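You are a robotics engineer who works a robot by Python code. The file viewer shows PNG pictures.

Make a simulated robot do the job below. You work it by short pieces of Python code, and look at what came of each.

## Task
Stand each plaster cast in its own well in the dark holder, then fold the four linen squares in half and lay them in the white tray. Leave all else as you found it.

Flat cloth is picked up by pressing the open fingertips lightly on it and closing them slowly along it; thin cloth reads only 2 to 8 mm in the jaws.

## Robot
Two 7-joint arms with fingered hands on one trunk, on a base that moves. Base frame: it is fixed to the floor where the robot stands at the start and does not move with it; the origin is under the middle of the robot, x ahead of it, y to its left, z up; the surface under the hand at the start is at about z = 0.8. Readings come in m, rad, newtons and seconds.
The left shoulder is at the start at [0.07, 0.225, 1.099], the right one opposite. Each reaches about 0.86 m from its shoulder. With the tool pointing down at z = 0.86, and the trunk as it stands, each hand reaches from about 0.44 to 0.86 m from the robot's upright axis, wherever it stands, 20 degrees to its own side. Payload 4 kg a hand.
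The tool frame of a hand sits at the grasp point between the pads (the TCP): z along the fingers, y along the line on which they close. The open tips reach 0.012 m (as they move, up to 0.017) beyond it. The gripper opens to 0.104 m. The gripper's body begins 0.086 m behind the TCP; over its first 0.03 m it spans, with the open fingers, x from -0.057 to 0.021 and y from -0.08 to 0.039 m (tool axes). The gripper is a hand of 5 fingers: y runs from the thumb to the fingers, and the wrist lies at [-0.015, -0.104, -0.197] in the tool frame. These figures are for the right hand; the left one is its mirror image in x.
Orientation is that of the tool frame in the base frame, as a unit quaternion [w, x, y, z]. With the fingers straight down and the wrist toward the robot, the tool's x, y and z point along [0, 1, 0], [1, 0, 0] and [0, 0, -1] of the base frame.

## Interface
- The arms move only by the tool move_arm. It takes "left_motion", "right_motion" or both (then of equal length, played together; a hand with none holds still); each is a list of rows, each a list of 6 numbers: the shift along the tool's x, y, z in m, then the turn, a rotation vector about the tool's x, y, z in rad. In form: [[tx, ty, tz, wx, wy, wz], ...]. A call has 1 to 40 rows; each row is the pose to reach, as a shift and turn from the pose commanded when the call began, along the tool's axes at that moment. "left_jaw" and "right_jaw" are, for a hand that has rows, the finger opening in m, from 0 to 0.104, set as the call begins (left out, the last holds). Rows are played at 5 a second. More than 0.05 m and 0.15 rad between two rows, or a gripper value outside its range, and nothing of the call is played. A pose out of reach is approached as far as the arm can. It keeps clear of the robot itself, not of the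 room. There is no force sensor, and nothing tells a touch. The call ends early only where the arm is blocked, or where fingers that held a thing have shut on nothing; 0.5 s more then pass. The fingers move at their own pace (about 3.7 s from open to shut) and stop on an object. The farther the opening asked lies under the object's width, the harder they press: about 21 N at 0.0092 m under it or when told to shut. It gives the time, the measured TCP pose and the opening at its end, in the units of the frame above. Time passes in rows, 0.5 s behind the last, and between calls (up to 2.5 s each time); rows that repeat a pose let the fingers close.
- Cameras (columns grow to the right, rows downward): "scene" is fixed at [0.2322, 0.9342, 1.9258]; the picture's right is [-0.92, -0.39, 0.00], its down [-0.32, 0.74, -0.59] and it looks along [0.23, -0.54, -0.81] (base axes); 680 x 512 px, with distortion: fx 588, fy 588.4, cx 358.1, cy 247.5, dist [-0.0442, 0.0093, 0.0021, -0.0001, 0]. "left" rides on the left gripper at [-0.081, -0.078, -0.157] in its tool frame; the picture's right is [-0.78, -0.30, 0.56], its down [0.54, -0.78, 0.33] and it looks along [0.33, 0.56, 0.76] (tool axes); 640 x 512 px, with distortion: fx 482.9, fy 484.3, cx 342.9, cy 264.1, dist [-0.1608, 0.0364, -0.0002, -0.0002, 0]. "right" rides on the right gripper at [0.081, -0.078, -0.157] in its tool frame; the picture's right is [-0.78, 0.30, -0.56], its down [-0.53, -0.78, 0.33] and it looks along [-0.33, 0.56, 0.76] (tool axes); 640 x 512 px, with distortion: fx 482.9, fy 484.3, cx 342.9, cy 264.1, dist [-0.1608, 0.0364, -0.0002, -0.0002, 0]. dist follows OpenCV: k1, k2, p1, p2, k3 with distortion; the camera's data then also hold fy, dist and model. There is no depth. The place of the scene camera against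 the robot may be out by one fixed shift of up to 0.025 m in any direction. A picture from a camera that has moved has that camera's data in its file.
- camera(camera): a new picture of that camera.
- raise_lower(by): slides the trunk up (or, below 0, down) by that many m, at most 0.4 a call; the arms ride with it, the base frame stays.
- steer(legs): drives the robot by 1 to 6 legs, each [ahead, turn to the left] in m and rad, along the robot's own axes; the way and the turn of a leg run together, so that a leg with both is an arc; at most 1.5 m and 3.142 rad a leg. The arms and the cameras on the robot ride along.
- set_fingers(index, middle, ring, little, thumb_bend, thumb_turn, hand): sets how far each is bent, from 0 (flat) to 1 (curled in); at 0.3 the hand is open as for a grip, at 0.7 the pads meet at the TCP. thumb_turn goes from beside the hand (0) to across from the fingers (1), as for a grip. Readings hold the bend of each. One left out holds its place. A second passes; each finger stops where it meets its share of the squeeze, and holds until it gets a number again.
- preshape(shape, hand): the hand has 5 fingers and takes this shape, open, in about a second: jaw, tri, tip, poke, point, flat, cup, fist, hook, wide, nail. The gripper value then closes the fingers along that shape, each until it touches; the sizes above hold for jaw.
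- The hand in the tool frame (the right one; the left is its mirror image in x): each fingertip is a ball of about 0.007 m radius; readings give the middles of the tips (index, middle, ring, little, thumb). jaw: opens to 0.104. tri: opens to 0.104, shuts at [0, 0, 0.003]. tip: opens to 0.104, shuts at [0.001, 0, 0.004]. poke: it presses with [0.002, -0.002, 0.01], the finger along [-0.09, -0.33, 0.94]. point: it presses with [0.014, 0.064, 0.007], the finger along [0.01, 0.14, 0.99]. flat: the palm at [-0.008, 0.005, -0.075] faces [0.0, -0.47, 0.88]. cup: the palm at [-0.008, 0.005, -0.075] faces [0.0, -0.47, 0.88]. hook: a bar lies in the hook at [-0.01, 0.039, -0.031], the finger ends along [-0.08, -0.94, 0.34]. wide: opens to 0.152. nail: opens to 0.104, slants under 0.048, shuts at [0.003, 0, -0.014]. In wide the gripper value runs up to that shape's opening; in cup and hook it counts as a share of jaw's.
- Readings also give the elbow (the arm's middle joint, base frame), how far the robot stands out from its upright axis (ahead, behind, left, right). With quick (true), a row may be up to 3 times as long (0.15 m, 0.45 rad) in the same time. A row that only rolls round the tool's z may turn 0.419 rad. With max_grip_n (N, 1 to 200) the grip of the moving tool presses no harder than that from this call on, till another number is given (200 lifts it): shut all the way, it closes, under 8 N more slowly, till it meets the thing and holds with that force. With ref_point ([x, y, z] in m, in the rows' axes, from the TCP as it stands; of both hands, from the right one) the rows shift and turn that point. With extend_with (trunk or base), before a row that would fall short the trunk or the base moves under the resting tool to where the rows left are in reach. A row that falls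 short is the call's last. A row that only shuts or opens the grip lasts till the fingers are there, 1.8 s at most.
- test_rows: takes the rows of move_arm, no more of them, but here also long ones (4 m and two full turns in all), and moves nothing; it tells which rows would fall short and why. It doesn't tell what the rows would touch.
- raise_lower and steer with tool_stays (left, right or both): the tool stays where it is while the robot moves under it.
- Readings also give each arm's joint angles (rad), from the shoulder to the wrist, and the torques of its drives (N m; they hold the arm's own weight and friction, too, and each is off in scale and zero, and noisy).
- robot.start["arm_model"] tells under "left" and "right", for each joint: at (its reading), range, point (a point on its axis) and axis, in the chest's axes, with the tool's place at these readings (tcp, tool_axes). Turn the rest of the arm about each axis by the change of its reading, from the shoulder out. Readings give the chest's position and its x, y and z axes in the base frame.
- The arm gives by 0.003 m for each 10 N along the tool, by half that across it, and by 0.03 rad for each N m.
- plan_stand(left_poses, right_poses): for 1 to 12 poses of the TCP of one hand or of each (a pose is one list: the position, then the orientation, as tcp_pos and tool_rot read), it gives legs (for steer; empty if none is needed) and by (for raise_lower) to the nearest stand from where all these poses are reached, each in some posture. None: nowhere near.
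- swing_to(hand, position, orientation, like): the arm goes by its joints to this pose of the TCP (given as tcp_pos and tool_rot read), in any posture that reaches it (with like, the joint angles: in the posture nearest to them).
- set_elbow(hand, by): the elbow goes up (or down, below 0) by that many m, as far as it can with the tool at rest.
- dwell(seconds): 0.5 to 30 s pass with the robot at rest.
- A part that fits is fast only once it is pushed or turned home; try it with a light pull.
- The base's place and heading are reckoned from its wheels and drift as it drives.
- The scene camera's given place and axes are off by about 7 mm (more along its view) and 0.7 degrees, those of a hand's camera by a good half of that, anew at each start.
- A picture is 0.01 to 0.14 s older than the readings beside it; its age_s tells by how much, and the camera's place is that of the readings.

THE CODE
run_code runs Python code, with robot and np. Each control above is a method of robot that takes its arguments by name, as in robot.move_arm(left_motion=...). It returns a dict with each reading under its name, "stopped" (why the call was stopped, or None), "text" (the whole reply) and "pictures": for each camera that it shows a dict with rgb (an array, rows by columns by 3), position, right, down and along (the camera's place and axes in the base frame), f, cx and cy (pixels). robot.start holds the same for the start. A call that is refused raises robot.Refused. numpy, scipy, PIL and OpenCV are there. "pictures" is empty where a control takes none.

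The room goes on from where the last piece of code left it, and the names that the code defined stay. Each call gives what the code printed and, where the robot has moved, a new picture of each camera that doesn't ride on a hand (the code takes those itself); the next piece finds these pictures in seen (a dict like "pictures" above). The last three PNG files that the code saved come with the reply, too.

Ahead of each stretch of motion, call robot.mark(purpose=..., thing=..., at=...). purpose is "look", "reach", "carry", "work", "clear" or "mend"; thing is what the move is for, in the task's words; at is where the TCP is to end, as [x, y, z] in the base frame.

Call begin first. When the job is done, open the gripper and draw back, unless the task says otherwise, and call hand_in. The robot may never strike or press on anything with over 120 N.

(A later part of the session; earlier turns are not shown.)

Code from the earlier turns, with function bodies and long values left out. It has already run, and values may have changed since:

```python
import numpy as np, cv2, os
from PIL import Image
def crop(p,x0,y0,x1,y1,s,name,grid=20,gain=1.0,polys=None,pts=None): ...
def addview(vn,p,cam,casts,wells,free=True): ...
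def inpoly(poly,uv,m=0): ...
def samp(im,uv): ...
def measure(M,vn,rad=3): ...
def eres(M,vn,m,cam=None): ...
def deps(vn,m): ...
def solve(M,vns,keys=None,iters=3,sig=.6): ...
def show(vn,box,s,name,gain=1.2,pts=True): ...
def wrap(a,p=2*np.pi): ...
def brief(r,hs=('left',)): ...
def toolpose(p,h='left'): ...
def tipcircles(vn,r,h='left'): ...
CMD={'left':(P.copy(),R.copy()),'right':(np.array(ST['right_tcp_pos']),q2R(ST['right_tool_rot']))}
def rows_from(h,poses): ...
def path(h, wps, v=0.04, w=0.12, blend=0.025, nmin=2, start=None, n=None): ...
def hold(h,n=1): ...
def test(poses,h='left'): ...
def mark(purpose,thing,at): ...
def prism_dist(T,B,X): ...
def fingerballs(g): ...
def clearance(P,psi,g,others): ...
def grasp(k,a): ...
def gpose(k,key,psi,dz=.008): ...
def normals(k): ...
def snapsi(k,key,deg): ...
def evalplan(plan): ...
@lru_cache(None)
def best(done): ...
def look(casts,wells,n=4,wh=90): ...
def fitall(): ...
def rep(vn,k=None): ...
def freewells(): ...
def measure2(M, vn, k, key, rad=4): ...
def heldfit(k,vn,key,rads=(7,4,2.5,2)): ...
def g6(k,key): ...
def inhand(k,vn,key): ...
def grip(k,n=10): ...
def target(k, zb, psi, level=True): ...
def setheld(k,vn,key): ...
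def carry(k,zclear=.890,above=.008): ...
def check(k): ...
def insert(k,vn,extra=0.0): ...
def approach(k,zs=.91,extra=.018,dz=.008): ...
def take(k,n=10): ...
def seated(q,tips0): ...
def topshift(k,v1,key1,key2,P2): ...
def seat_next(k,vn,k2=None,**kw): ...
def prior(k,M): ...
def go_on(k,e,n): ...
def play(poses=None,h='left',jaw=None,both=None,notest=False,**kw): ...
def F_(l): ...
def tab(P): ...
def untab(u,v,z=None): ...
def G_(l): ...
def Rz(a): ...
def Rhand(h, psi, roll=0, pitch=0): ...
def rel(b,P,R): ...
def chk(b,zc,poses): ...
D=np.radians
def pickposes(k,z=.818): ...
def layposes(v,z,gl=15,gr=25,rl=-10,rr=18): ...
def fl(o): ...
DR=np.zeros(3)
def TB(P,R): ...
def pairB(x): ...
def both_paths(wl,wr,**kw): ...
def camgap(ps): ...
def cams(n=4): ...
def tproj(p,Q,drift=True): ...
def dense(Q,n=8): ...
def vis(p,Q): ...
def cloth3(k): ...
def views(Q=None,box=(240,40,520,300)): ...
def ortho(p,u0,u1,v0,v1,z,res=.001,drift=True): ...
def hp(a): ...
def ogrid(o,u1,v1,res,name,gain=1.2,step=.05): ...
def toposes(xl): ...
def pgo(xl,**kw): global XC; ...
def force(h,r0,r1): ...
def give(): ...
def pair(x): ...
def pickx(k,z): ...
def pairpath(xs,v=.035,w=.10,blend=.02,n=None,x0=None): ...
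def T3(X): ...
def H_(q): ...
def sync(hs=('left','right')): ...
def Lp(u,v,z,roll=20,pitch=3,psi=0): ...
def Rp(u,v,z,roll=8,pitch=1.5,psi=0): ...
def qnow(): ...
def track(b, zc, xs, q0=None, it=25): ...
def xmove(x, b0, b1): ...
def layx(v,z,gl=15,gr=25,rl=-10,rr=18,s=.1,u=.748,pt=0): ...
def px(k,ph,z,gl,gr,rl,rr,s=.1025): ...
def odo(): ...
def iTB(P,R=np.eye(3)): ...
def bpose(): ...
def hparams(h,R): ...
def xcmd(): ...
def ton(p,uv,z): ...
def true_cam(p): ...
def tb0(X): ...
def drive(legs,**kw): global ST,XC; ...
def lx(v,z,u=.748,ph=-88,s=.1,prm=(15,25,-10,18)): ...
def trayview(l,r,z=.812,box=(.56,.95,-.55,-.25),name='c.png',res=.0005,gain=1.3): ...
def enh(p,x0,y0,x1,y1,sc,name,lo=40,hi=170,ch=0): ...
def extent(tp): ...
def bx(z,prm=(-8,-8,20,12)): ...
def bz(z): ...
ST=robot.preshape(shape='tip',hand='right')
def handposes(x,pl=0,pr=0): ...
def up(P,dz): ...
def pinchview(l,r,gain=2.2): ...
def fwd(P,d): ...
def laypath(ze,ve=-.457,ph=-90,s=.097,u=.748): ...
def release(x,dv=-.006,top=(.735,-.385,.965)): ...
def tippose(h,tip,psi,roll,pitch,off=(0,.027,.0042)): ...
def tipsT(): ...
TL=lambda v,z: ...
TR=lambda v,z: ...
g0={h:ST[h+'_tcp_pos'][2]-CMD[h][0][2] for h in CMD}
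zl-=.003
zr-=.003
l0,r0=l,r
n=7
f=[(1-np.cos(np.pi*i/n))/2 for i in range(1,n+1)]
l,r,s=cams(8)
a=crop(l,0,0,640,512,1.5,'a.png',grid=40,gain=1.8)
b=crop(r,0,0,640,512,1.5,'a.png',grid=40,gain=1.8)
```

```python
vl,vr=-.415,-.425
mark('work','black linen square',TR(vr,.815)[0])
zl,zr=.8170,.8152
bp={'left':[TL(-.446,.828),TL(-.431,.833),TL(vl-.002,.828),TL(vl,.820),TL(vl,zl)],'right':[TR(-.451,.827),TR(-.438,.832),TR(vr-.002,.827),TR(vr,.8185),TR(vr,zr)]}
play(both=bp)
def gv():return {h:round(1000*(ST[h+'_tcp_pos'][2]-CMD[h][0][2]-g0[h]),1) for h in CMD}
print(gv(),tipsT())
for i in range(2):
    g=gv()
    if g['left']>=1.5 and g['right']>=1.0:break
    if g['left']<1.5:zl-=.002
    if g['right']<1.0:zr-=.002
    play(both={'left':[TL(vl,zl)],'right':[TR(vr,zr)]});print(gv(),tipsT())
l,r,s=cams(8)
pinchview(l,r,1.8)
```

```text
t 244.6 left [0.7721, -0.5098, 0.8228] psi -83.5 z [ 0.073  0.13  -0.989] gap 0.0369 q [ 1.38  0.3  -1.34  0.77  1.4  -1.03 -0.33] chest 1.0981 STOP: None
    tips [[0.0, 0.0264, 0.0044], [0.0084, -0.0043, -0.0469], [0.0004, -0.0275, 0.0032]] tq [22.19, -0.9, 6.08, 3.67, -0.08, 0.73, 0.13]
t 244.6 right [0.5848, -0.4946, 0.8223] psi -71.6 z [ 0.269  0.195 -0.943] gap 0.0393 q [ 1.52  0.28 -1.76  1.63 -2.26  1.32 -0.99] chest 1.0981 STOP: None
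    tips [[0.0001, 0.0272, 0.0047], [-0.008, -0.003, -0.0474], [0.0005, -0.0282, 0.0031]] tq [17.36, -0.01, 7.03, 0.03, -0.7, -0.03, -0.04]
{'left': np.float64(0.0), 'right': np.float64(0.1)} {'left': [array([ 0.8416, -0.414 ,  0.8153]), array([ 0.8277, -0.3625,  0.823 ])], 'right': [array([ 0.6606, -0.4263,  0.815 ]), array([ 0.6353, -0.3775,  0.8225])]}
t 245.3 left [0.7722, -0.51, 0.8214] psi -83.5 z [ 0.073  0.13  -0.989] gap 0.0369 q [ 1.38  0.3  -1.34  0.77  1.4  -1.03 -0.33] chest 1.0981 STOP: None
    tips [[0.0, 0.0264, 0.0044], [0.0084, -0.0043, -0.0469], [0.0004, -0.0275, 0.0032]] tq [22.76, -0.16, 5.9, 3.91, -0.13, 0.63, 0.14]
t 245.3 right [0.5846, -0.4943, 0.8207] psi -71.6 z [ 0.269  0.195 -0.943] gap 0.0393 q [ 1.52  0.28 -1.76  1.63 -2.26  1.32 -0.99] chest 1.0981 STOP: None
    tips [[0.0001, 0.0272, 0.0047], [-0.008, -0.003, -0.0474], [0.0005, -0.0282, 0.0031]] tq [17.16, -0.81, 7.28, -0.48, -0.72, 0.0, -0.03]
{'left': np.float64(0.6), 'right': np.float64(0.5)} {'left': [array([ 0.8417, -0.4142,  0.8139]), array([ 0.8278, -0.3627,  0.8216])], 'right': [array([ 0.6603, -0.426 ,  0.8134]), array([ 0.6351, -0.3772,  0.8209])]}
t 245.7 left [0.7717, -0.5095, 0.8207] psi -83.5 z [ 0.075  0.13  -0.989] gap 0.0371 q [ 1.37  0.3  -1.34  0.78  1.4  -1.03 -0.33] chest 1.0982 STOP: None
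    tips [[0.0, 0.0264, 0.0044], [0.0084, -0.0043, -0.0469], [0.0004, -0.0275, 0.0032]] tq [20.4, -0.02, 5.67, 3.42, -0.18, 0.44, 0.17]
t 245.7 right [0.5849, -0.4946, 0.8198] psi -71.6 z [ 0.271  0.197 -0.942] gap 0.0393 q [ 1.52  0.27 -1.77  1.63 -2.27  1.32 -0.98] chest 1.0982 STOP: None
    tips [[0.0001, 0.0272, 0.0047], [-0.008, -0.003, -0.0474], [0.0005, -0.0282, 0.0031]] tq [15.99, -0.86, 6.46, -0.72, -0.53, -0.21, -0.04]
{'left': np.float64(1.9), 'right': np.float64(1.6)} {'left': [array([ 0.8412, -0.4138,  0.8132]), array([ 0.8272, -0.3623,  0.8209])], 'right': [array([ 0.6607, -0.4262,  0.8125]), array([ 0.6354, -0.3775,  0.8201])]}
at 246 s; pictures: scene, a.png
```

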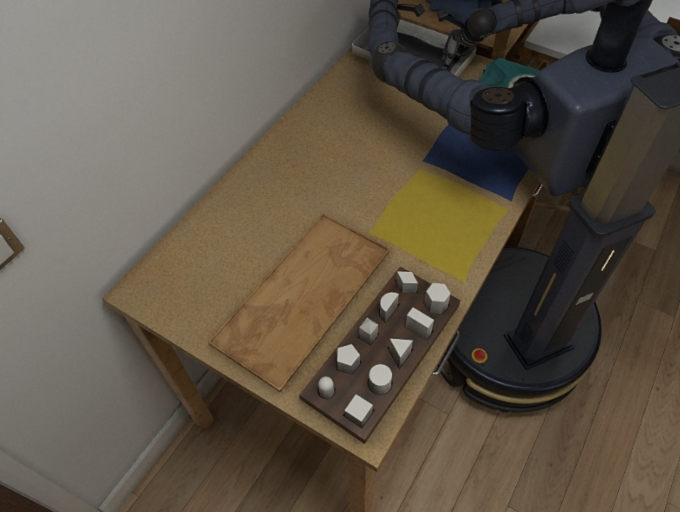

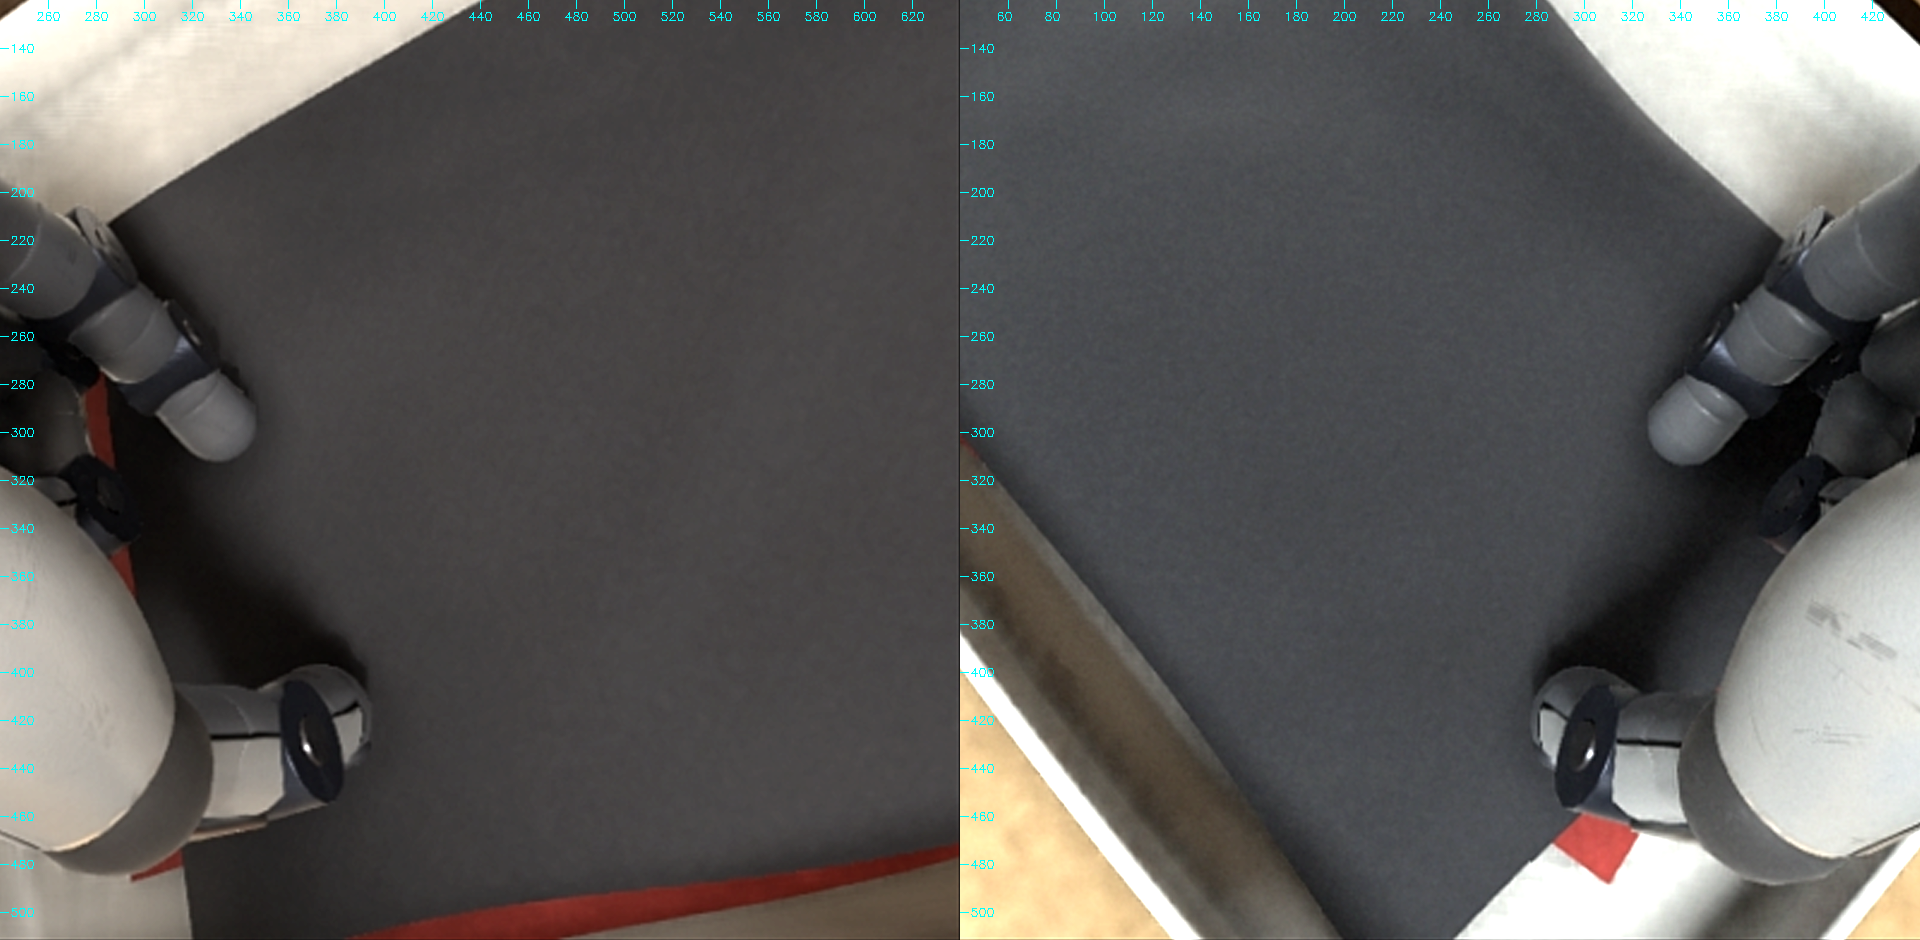

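```python
l0,r0=l,r
n=4;f=[(1-np.cos(np.pi*i/n))/2 for i in range(1,n+1)]
zl+=.0005;zr+=.0005
mark('work','black linen square',TR(vr-.014,zr)[0])
play(both={'left':[TL(vl-.015*t,zl) for t in f],'right':[TR(vr-.013*t,zr) for t in f]});print(gv(),tipsT())
vl-=.015;vr-=.013
l,r,s=cams(8)
a=crop(l,0,0,640,512,1.5,'a.png',grid=40,gain=1.8);b=crop(r,0,0,640,512,1.5,'a.png',grid=40,gain=1.8);Image.fromarray(np.hstack([a,b])).save('a.png')
trayview(l0,r0,.816,name='b.png',gain=1.8);trayview(l,r,.816,gain=1.8)
```

```text
t 247.7 left [0.7693, -0.5239, 0.8205] psi -83.5 z [ 0.073  0.13  -0.989] gap 0.0381 q [ 1.38  0.24 -1.33  0.68  1.4  -1.02 -0.36] chest 1.0981 STOP: None
    tips [[0.0, 0.0264, 0.0044], [0.0084, -0.0043, -0.0469], [0.0004, -0.0275, 0.0032]] tq [21.81, 0.61, 5.16, 4.06, -0.1, 0.63, 0.11]
t 247.7 right [0.5821, -0.5072, 0.8201] psi -71.6 z [ 0.269  0.195 -0.943] gap 0.0396 q [ 1.52  0.3  -1.77  1.63 -2.26  1.3  -1.01] chest 1.0981 STOP: None
    tips [[0.0, 0.0282, 0.0038], [-0.008, -0.003, -0.0474], [0.0005, -0.0282, 0.0031]] tq [16.24, -0.02, 6.51, -0.65, -0.61, 0.02, -0.11]
{'left': np.float64(1.2), 'right': np.float64(1.4)} {'left': [array([ 0.841 , -0.4284,  0.813 ]), array([ 0.8271, -0.3769,  0.8207])], 'right': [array([ 0.66  , -0.4403,  0.8135]), array([ 0.6346, -0.3904,  0.8203])]}
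at 248 s; pictures: scene, a.png, b.png, c.png
```

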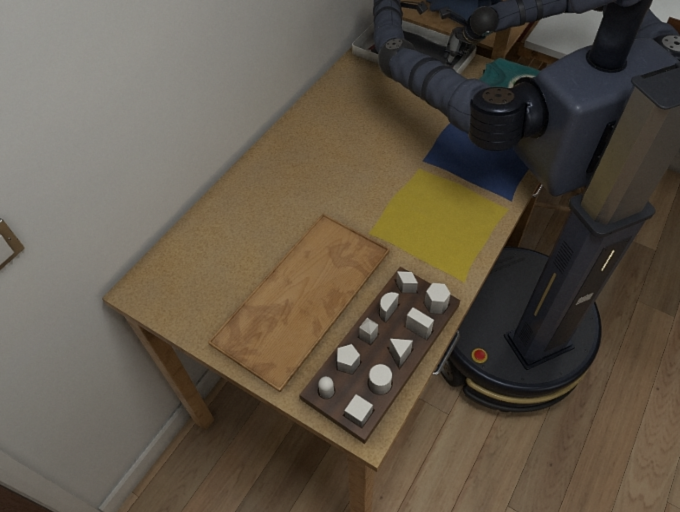

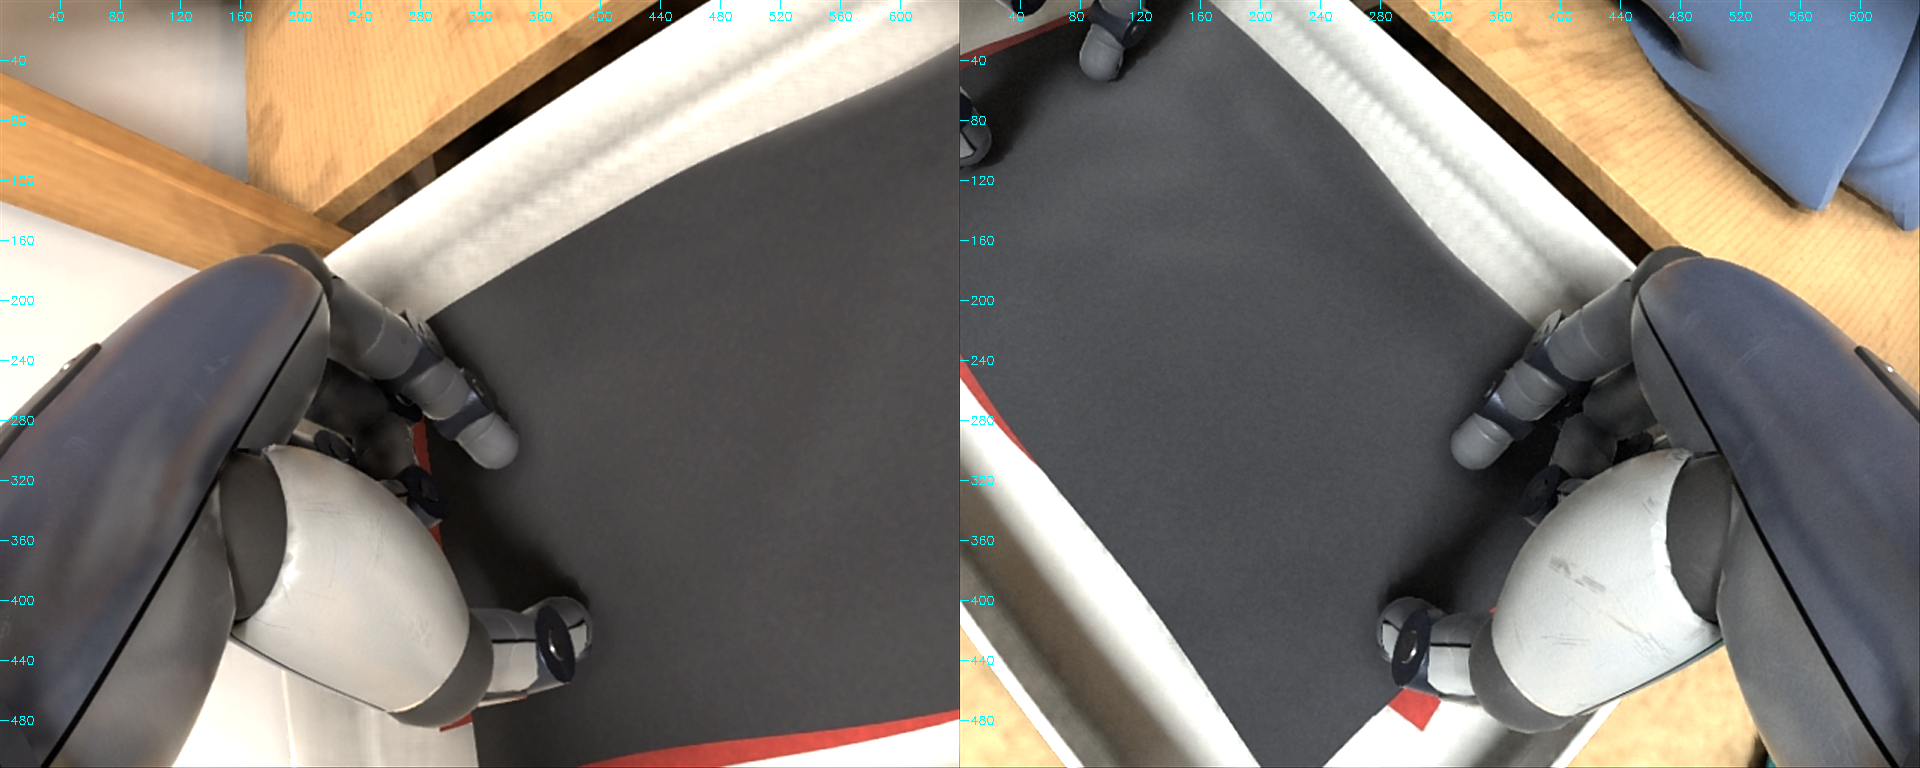

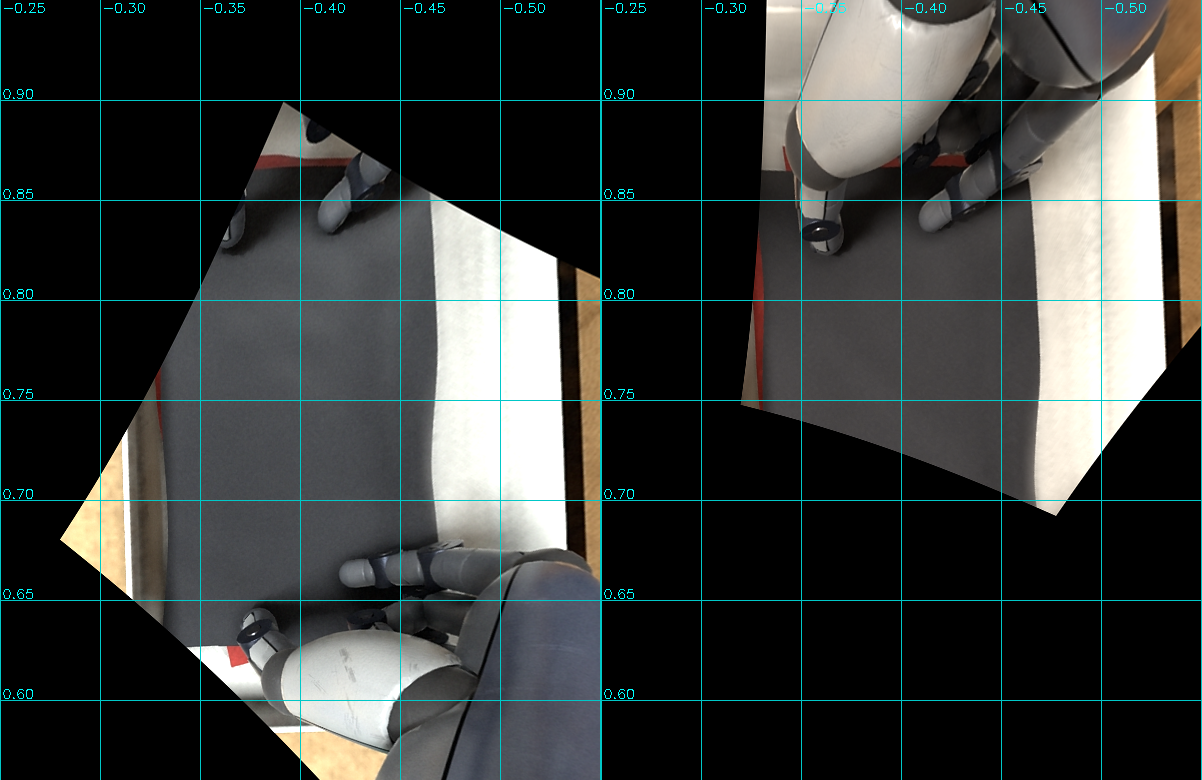

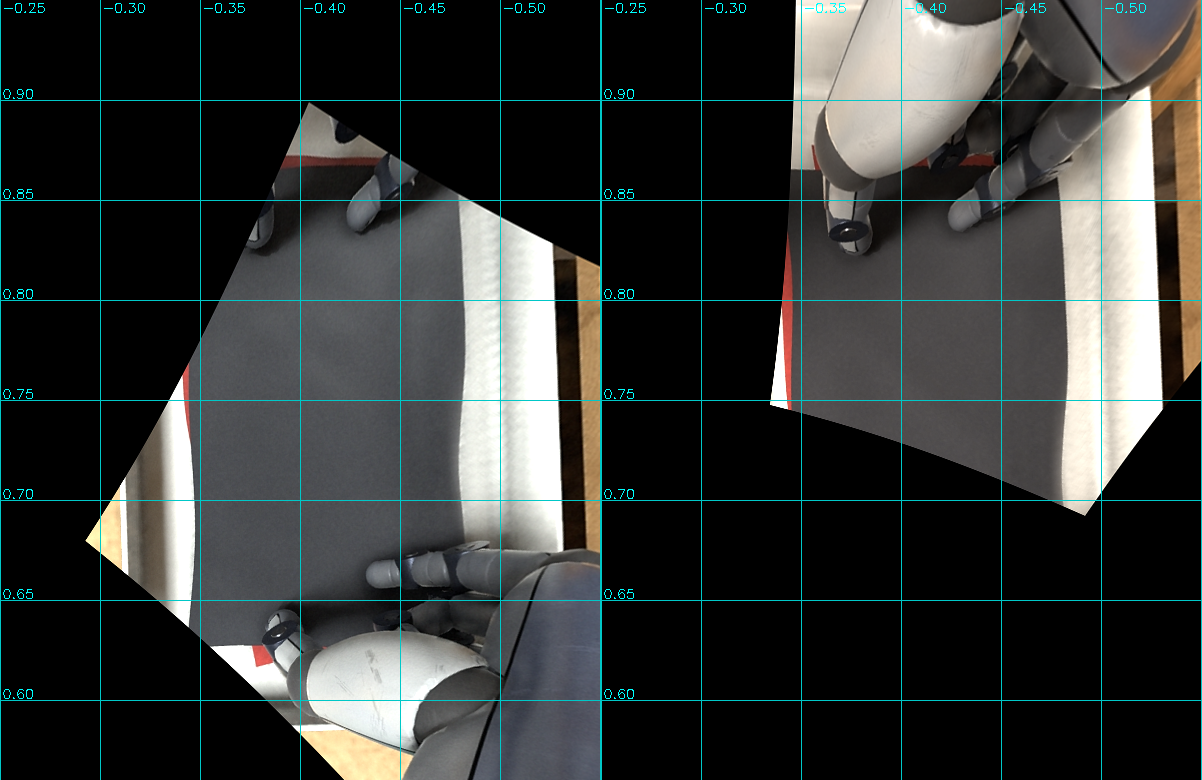

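```python
b=bpose();print(b);hd=np.array([np.cos(D(b[2])),np.sin(D(b[2])),0])
XC=xcmd();print(XC)
for d in(.30,.34,.38,.42):
  bb=b-d*hd
  for prm in((8,14,-4,18),(5,10,0,18),(10,18,-6,20),(0,10,0,20)):
    xb=np.array([.397,-.149,.812,-90,.0975,*prm,0.]);xh=xb.copy();xh[2]=.96
    o,q=track(bb,1.098,[xh,xb],it=50)
    print(d,prm,'L %.2f R %.2f'%(min(r_['left'][0] for r_ in o),min(r_['right'][0] for r_ in o)),'cam',camgap(toposes([xb])),q['right'].round(2),q['left'][3].round(2),o[0]['right'][1].round(2))
o=ortho(s,-.7,.4,-.7,.7,0.,res=.002,drift=False);ogrid(o,.4,.7,.002,'a.png',gain=1.5,step=.1)
```

```text
[  0.1437  -0.1042 -33.0405]
[  0.7407  -0.41     0.8199 -86.8379   0.094   11.8379  21.8379  -5.      18.      -7.    ]
0.3 (8, 14, -4, 18) L 0.83 R 0.28 cam [0.04] [ 1.74 -0.02 -2.04  1.92 -2.09  1.57 -0.25] 1.53 [ 1.95  0.09 -1.74  1.96 -1.84  1.73 -0.45]
0.3 (5, 10, 0, 18) L 0.80 R 0.27 cam [0.046] [ 1.75 -0.06 -2.05  1.89 -2.03  1.58 -0.19] 1.46 [ 1.97  0.06 -1.76  1.93 -1.79  1.73 -0.39]
0.3 (10, 18, -6, 20) L 0.83 R 0.29 cam [0.047] [ 1.71  0.02 -2.04  1.97 -2.19  1.56 -0.27] 1.57 [ 1.91  0.13 -1.72  2.02 -1.92  1.72 -0.49]
0.3 (0, 10, 0, 20) L 0.77 R 0.27 cam [0.059] [ 1.75 -0.05 -2.06  1.91 -2.07  1.58 -0.15] 1.41 [ 1.97  0.06 -1.76  1.96 -1.82  1.73 -0.36]
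0.34 (8, 14, -4, 18) L 0.83 R 0.29 cam [0.04] [ 1.69  0.02 -2.01  1.81 -2.14  1.54 -0.38] 1.33 [ 1.89  0.11 -1.73  1.85 -1.91  1.71 -0.58]
0.34 (5, 10, 0, 18) L 0.78 R 0.27 cam [0.046] [ 1.7  -0.01 -2.02  1.78 -2.09  1.57 -0.33] 1.24 [ 1.9   0.08 -1.74  1.82 -1.88  1.74 -0.52]
0.34 (10, 18, -6, 20) L 0.84 R 0.33 cam [0.047] [ 1.67  0.07 -2.    1.86 -2.23  1.52 -0.41] 1.37 [ 1.87  0.15 -1.72  1.91 -1.98  1.68 -0.61]
0.34 (0, 10, 0, 20) L 0.75 R 0.27 cam [0.059] [ 1.7   0.   -2.02  1.8  -2.13  1.56 -0.29] 1.19 [ 1.9   0.09 -1.74  1.85 -1.91  1.74 -0.49]
0.38 (8, 14, -4, 18) L 0.82 R 0.33 cam [0.04] [ 1.65  0.05 -1.98  1.69 -2.17  1.5  -0.51] 1.09 [ 1.86  0.11 -1.73  1.73 -1.97  1.67 -0.7 ]
0.38 (5, 10, 0, 18) L 0.77 R 0.30 cam [0.046] [ 1.66  0.02 -1.99  1.66 -2.13  1.53 -0.46] 0.98 [ 1.86  0.09 -1.74  1.7  -1.94  1.7  -0.64]
0.38 (10, 18, -6, 20) L 0.84 R 0.38 cam [0.047] [ 1.64  0.09 -1.97  1.74 -2.25  1.47 -0.53] 1.14 [ 1.84  0.16 -1.72  1.78 -2.02  1.63 -0.72]
0.38 (0, 10, 0, 20) L 0.73 R 0.31 cam [0.059] [ 1.66  0.03 -1.99  1.68 -2.16  1.53 -0.42] 0.92 [ 1.86  0.1  -1.74  1.73 -1.97  1.7  -0.61]
0.42 (8, 14, -4, 18) L 0.74 R 0.38 cam [0.04] [ 1.62  0.05 -1.95  1.55 -2.19  1.45 -0.64] 0.78 [ 1.82  0.1  -1.73  1.59 -2.    1.62 -0.81]
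0.42 (5, 10, 0, 18) L 0.57 R 0.35 cam [0.046] [ 1.62  0.02 -1.96  1.52 -2.16  1.49 -0.58] 0.61 [ 1.83  0.08 -1.74  1.56 -1.98  1.66 -0.76]
0.42 (10, 18, -6, 20) L 0.80 R 0.43 cam [0.047] [ 1.61  0.09 -1.94  1.6  -2.26  1.41 -0.65] 0.85 [ 1.81  0.15 -1.72  1.65 -2.05  1.58 -0.84]
0.42 (0, 10, 0, 20) L 0.45 R 0.36 cam [0.059] [ 1.62  0.03 -1.96  1.54 -2.19  1.48 -0.55] 0.48 [ 1.82  0.09 -1.73  1.59 -2.01  1.65 -0.72]
at 248 s; pictures: a.png
```

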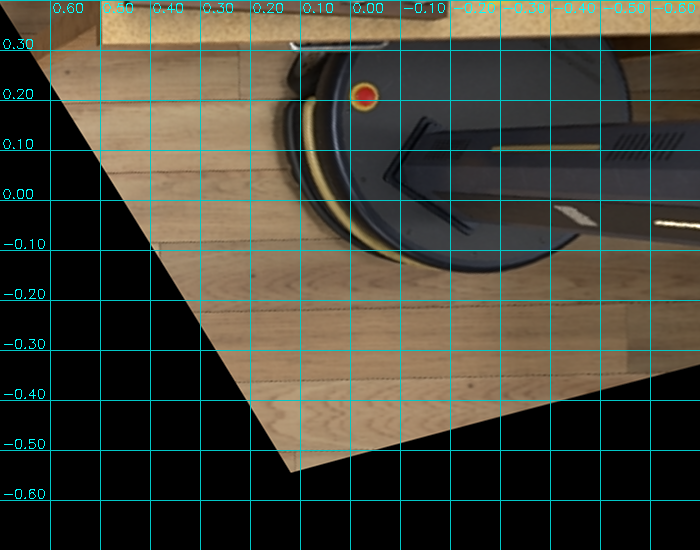

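```python
d=.32;bb=b-d*hd
xb=np.array([.397,-.149,.96,-90,.0975,6,12,-2,18,0.])
xr=xmove(xb,bb,b);print(xr)
x1=XC.copy();x1[2]=.885;x1[1]+=.005
xl=pairpath([x1,xr],v=.03,blend=.02)
tp=toposes(xl);print(camgap(tp))
mark('clear','black linen square',pairB(xr)['right'][0])
pgo(xl,jaw=.052)
l,r,s=cams(8)
a=crop(l,0,0,640,512,1.5,'a.png',grid=40,gain=1.8);b_=crop(r,0,0,640,512,1.5,'a.png',grid=40,gain=1.8);Image.fromarray(np.hstack([a,b_])).save('a.png')
trayview(l,r,.816,gain=1.8)
```

```text
[  0.6653  -0.3235   0.96   -90.       0.0975   6.      12.      -2.      18.       0.    ]
[0.04  0.04  0.04  0.04  0.041 0.042 0.042 0.043 0.043]
t 250.1 left [0.7122, -0.4328, 0.958] psi -92.9 z [ 0.034 -0.001 -0.999] gap 0.053 q [ 1.48  0.69 -1.25  1.42  1.55 -1.18 -0.2 ] chest 1.0978 STOP: None
    tips [[-0.0002, 0.0332, 0.0038], [0.0084, -0.0043, -0.0469], [0.0001, -0.0336, 0.0025]] tq [19.17, -0.42, 8.04, 2.6, -0.08, 0.72, 0.14]
t 250.1 right [0.5175, -0.4037, 0.9593] psi -86.9 z [ 0.314  0.013 -0.949] gap 0.052 q [ 1.87  0.1  -1.69  1.91 -1.91  1.8  -0.49] chest 1.0978 STOP: None
    tips [[-0.0003, 0.0333, 0.0049], [-0.008, -0.003, -0.0474], [0.0, -0.0341, 0.0034]] tq [14.98, 0.43, 6.09, -2.28, -0.74, 0.47, 0.02]
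at 250 s; pictures: scene, a.png, c.png
```

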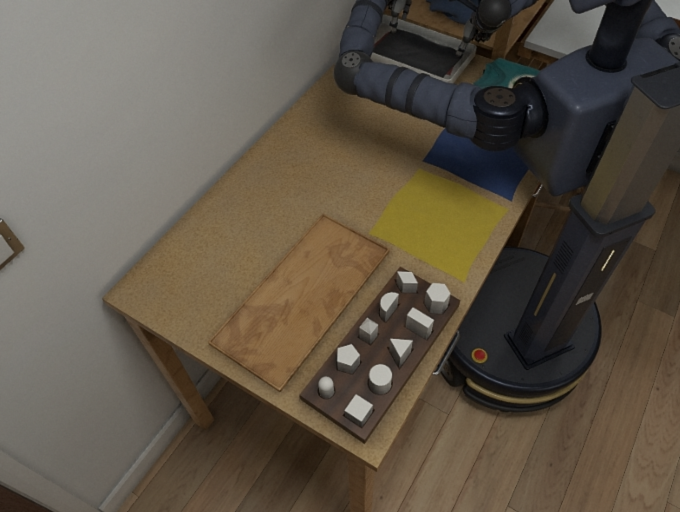

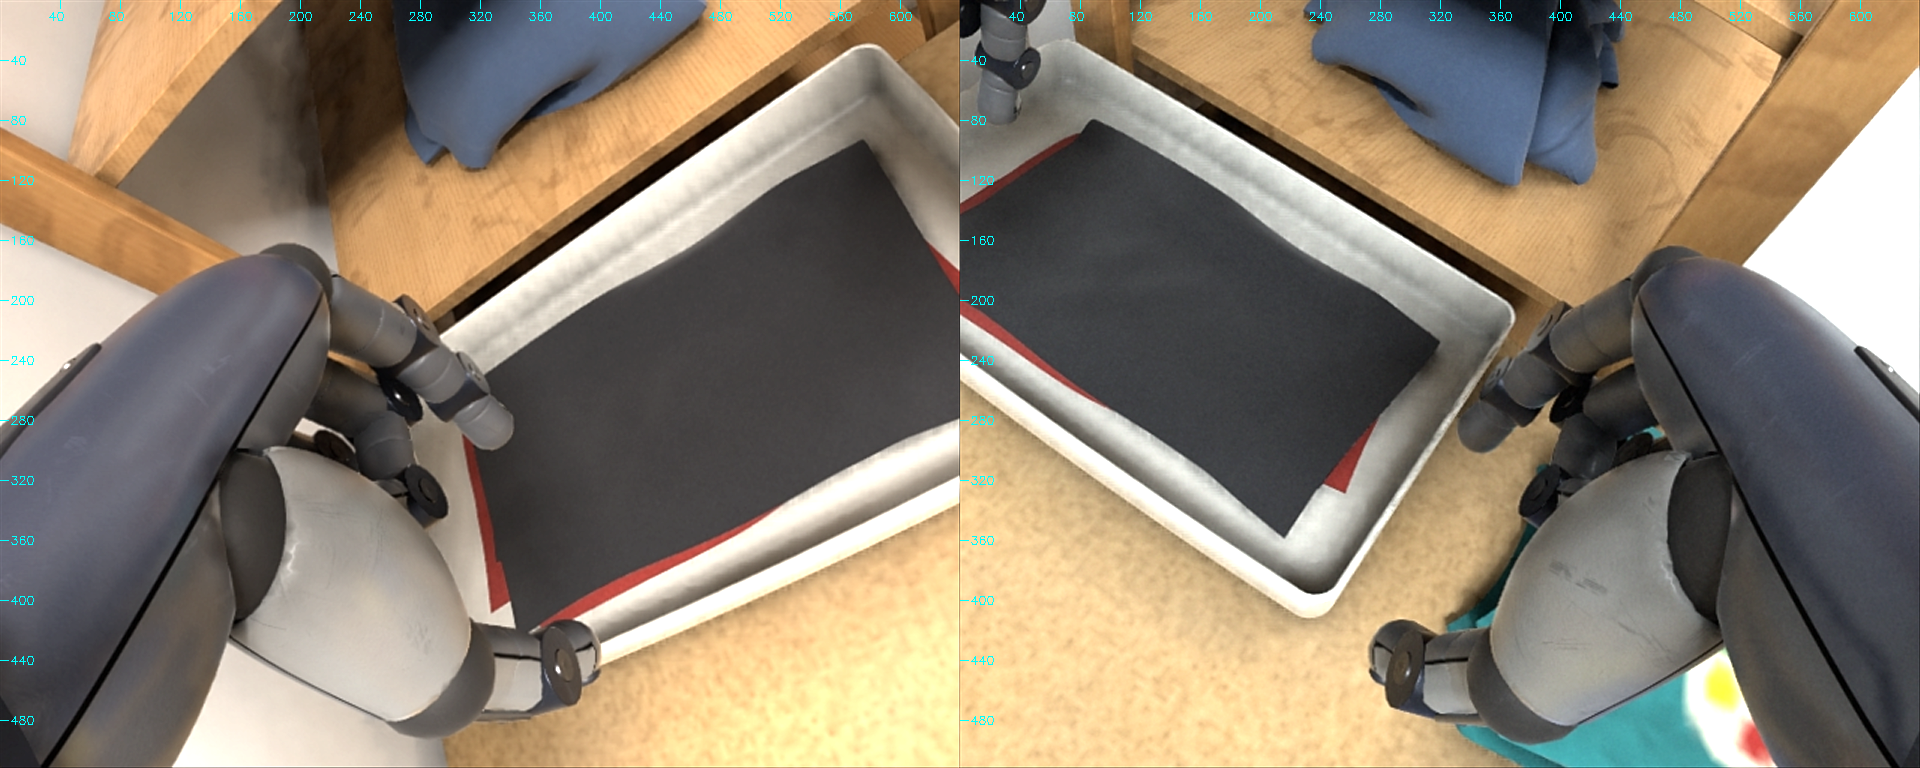

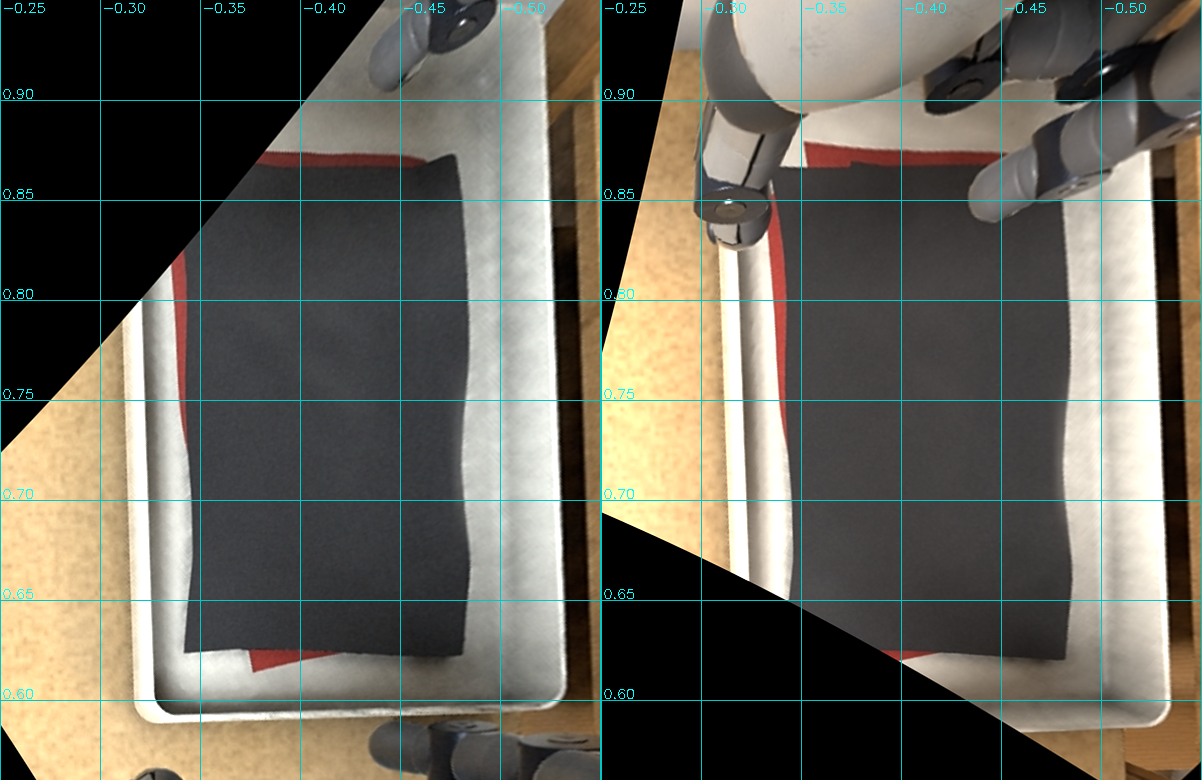

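```python
TRl,TRr,TRDR=l,r,DR.copy()
TRo=ortho(r,.55,.95,-.56,-.24,.843,.001)
mark('reach','blue linen square',pairB(xb)['right'][0])
drive([[-d,0]])
l,r,s=cams(8)
a=crop(l,0,0,640,512,1.5,'a.png',grid=40,gain=1.5);b_=crop(r,0,0,640,512,1.5,'a.png',grid=40,gain=1.5);Image.fromarray(np.hstack([a,b_])).save('a.png')
trayview(l,r,.805,(.22,.57,-.35,.02),res=.0005,gain=1.5)
```

```text
left cmd-meas mm [-0.7 -0.8  3.6]
right cmd-meas mm [1.4 0.2 1.8]
t 252.3 stop None odo [-0.1026  0.0951 -0.745 ] table [ -0.123   0.073 -33.785] XC [  0.396  -0.158   0.96  -90.831   0.098   6.     12.     -2.     18.     -0.   ]
at 252 s; pictures: scene, a.png, c.png
```

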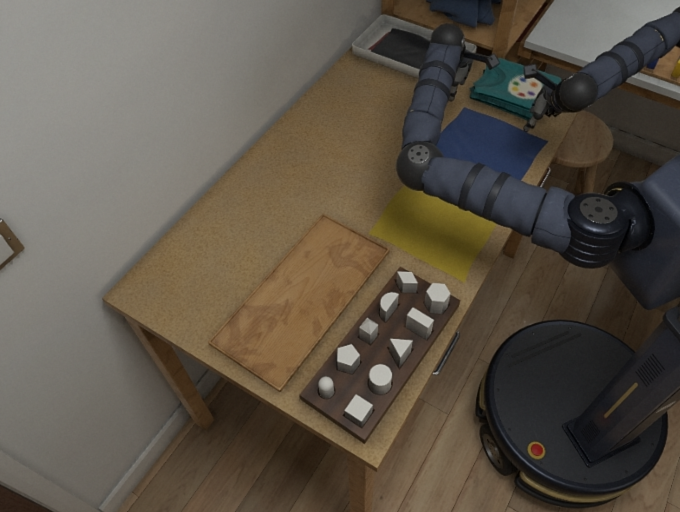

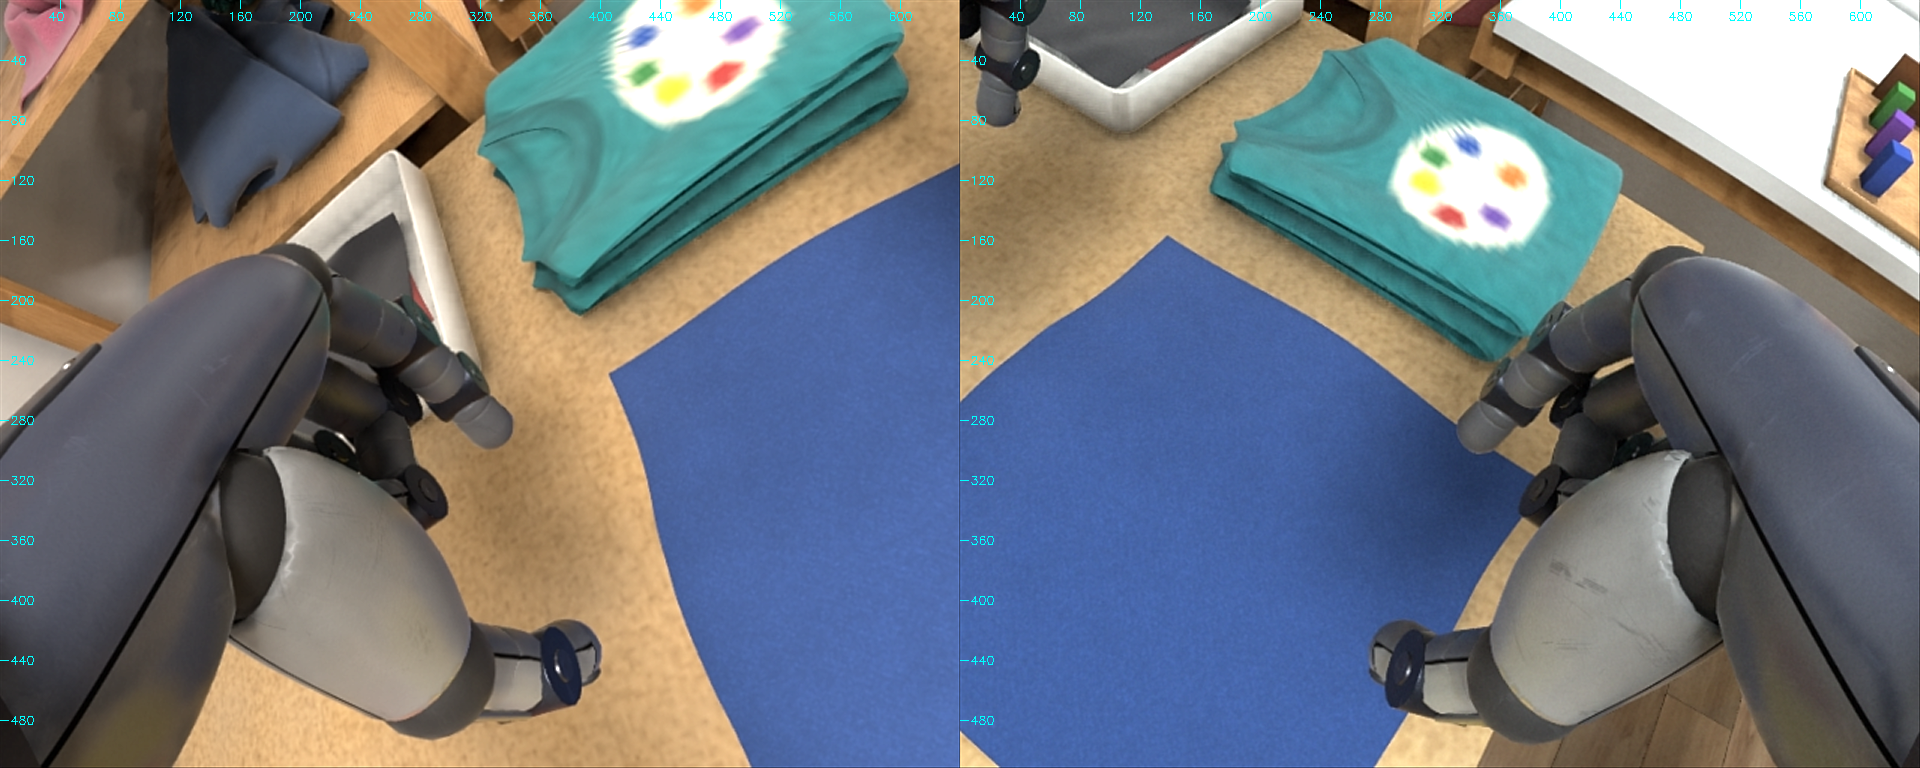

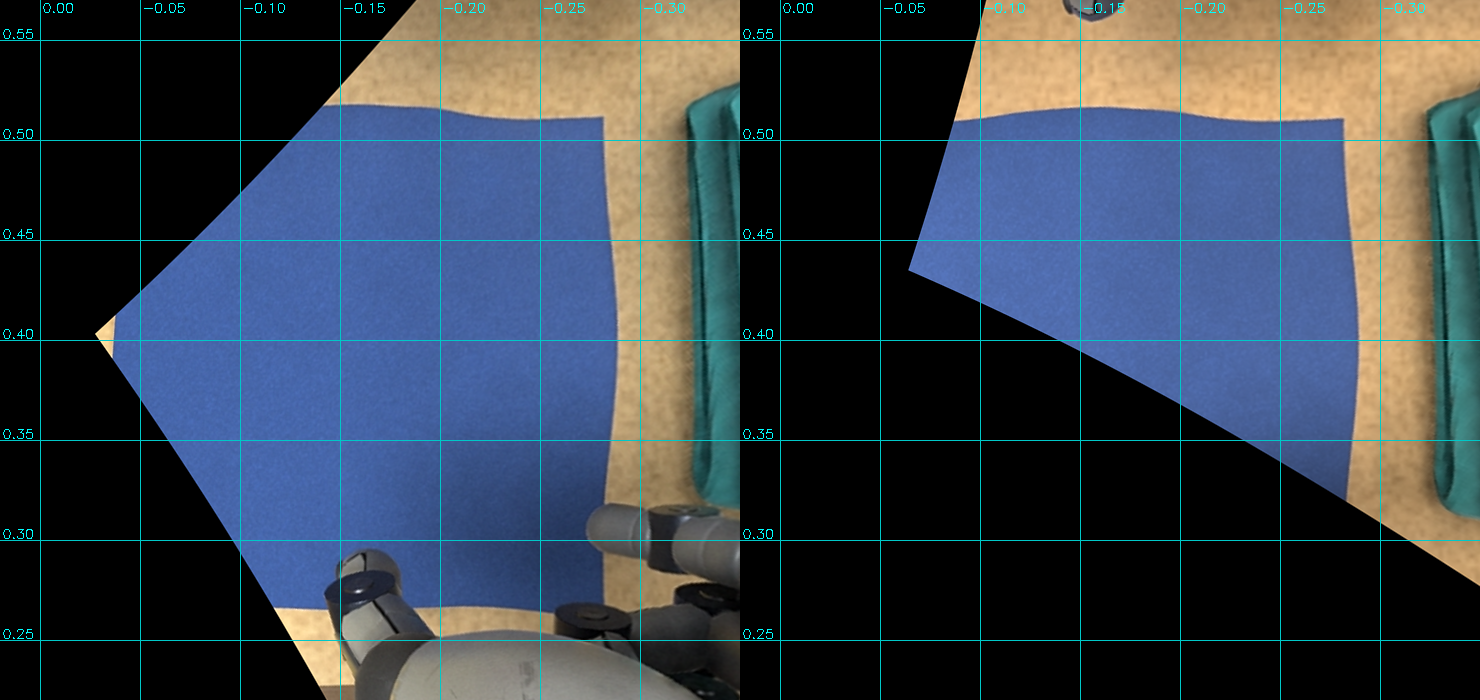

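```python
DR[:]=[0,.001,0];XC=xcmd();print(XC)
def presspose(h,u,v,psi,roll,diff=.0014,zi=.8066):
    t=np.array(ST[h+'_fingertips'])[[0,4]];best=None
    for pt in np.arange(-5,3,.05):
        R=Rhand(h,D(psi),D(roll),D(pt));z=(t@R.T)[:,2];e=abs(z[1]-z[0]-diff)
        if best is None or e<best[0]:best=(e,pt,R,z)
    _,pt,R,z=best;sag={'left':-.0010,'right':-.0002}[h]
    print(h,'pitch',round(pt,2),'z',round(zi-z[0]-sag,4))
    return TB([u,v,zi-z[0]-sag],R)
PP={'left':presspose('left',.4975,-.146,-84,-2),'right':presspose('right',.2995,-.144,-78,18)}
bp=both_paths([up(PP['left'],.03),up(PP['left'],.005)],[up(PP['right'],.03),up(PP['right'],.005)],v=.03,blend=.012)
for h in bp:bp[h]+=[up(PP[h],.001),PP[h]]
print(camgap(bp).min(),len(bp['left']))
mark('reach','blue linen square',PP['right'][0])
play(both=bp);give();print(tipsT());XC=xcmd()
```

```text
[  0.403   -0.1539   0.96   -90.8313   0.0975   6.      12.      -2.      18.      -0.    ]
left pitch -0.1 z 0.8115
right pitch 0.1 z 0.8115
0.043 9
t 254.6 left [0.4683, -0.2182, 0.8115] psi -92.7 z [ 0.036 -0.001 -0.999] gap 0.0522 q [ 1.23  0.71 -1.31  1.44  1.41 -0.93 -0.23] chest 1.0995 STOP: None
    tips [[-0.0002, 0.0332, 0.0038], [0.0084, -0.0043, -0.0469], [0.0001, -0.0336, 0.0025]] tq [16.46, 1.57, 7.41, 3.95, 0.0, 0.55, 0.17]
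t 254.6 right [0.2715, -0.187, 0.812] psi -86.7 z [ 0.316  0.013 -0.949] gap 0.0522 q [ 1.65  0.01 -1.97  1.88 -2.16  1.65 -0.31] chest 1.0995 STOP: None
    tips [[-0.0003, 0.0333, 0.0049], [-0.008, -0.003, -0.0474], [0.0008, -0.0342, 0.0031]] tq [13.57, 0.16, 5.1, -0.66, -0.2, 0.14, -0.2]
left give mm [-0.6223  2.0106  0.0374] tip z [0.8077 0.8587 0.809 ]
right give mm [-2.1157  0.602   0.5024] tip z [0.8074 0.8544 0.8091]
{'left': [array([ 0.5001, -0.1771,  0.8077]), array([ 0.4932, -0.1107,  0.809 ])], 'right': [array([ 0.3056, -0.176 ,  0.8074]), array([ 0.2918, -0.11  ,  0.8091])]}
at 255 s; pictures: scene
```

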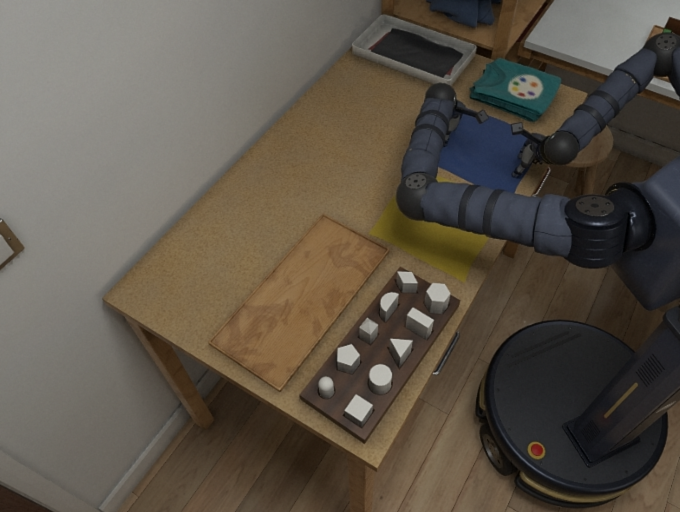

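```python
def gather(PP,dz0={'left':0,'right':0},sh=-.015,dz=-.0005,n=9):
    try:
        play(both={h:[up(fwd(PP[h],sh*min(1,i/n)),dz0[h]+dz*min(1,i/n)) for i in range(1,n+2)] for h in PP},jaw=0,max_grip_n=10)
    except RuntimeError as e:print(e)
    give();print({h:ST[h+'_bend'] for h in PP},tipsT())
mark('work','blue linen square',fwd(PP['right'],-.015)[0])
gather(PP,{'left':-.0005,'right':0})
l,r,s=cams(6)
pinchview(l,r,1.6)
trayview(l,r,.805,(.22,.57,-.35,.02),res=.0005,gain=1.5)
o=ortho(s,.22,.57,-.35,.02,.805,res=.0005,drift=False);ogrid(o,.57,.02,.0005,'b.png',gain=1.6)
```

```text
t 257.2 left [0.4688, -0.2019, 0.8123] psi -92.6 z [ 0.034 -0.003 -0.999] gap 0.0231 q [ 1.21  0.76 -1.3   1.48  1.42 -0.92 -0.23] chest 1.0994 STOP: None
    tips [[0.0002, 0.0287, 0.0045], [0.0084, -0.0043, -0.0469], [0.0003, -0.0109, 0.0034]] tq [14.49, 1.89, 5.48, 3.19, -0.39, 0.51, 0.11]
t 257.2 right [0.2702, -0.1697, 0.8131] psi -86.6 z [ 0.317  0.016 -0.948] gap 0.0 q [ 1.64 -0.02 -1.96  1.88 -2.15  1.67 -0.28] chest 1.0994 STOP: None
    tips [[0.002, 0.0025, 0.0042], [-0.008, -0.003, -0.0474], [0.0014, -0.0115, 0.0048]] tq [13.83, 0.97, 3.96, -1.6, -0.12, 0.9, -0.14]
left give mm [-0.8803  3.3297  1.8374] tip z [0.8078 0.8595 0.8089]
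right give mm [-2.6126  2.9235  2.1024] tip z [0.8098 0.8555 0.809 ]
{'left': [0.52, 0.93, 0.95, 0.96, 0.69, 1.0], 'right': [0.7, 0.93, 0.95, 0.97, 0.7, 1.0]} {'left': [array([ 0.498 , -0.1564,  0.8078]), array([ 0.4938, -0.1171,  0.8089])], 'right': [array([ 0.297 , -0.1286,  0.8098]), array([ 0.2937, -0.115 ,  0.809 ])]}
at 259 s; pictures: scene, a.png, c.png, b.png
```

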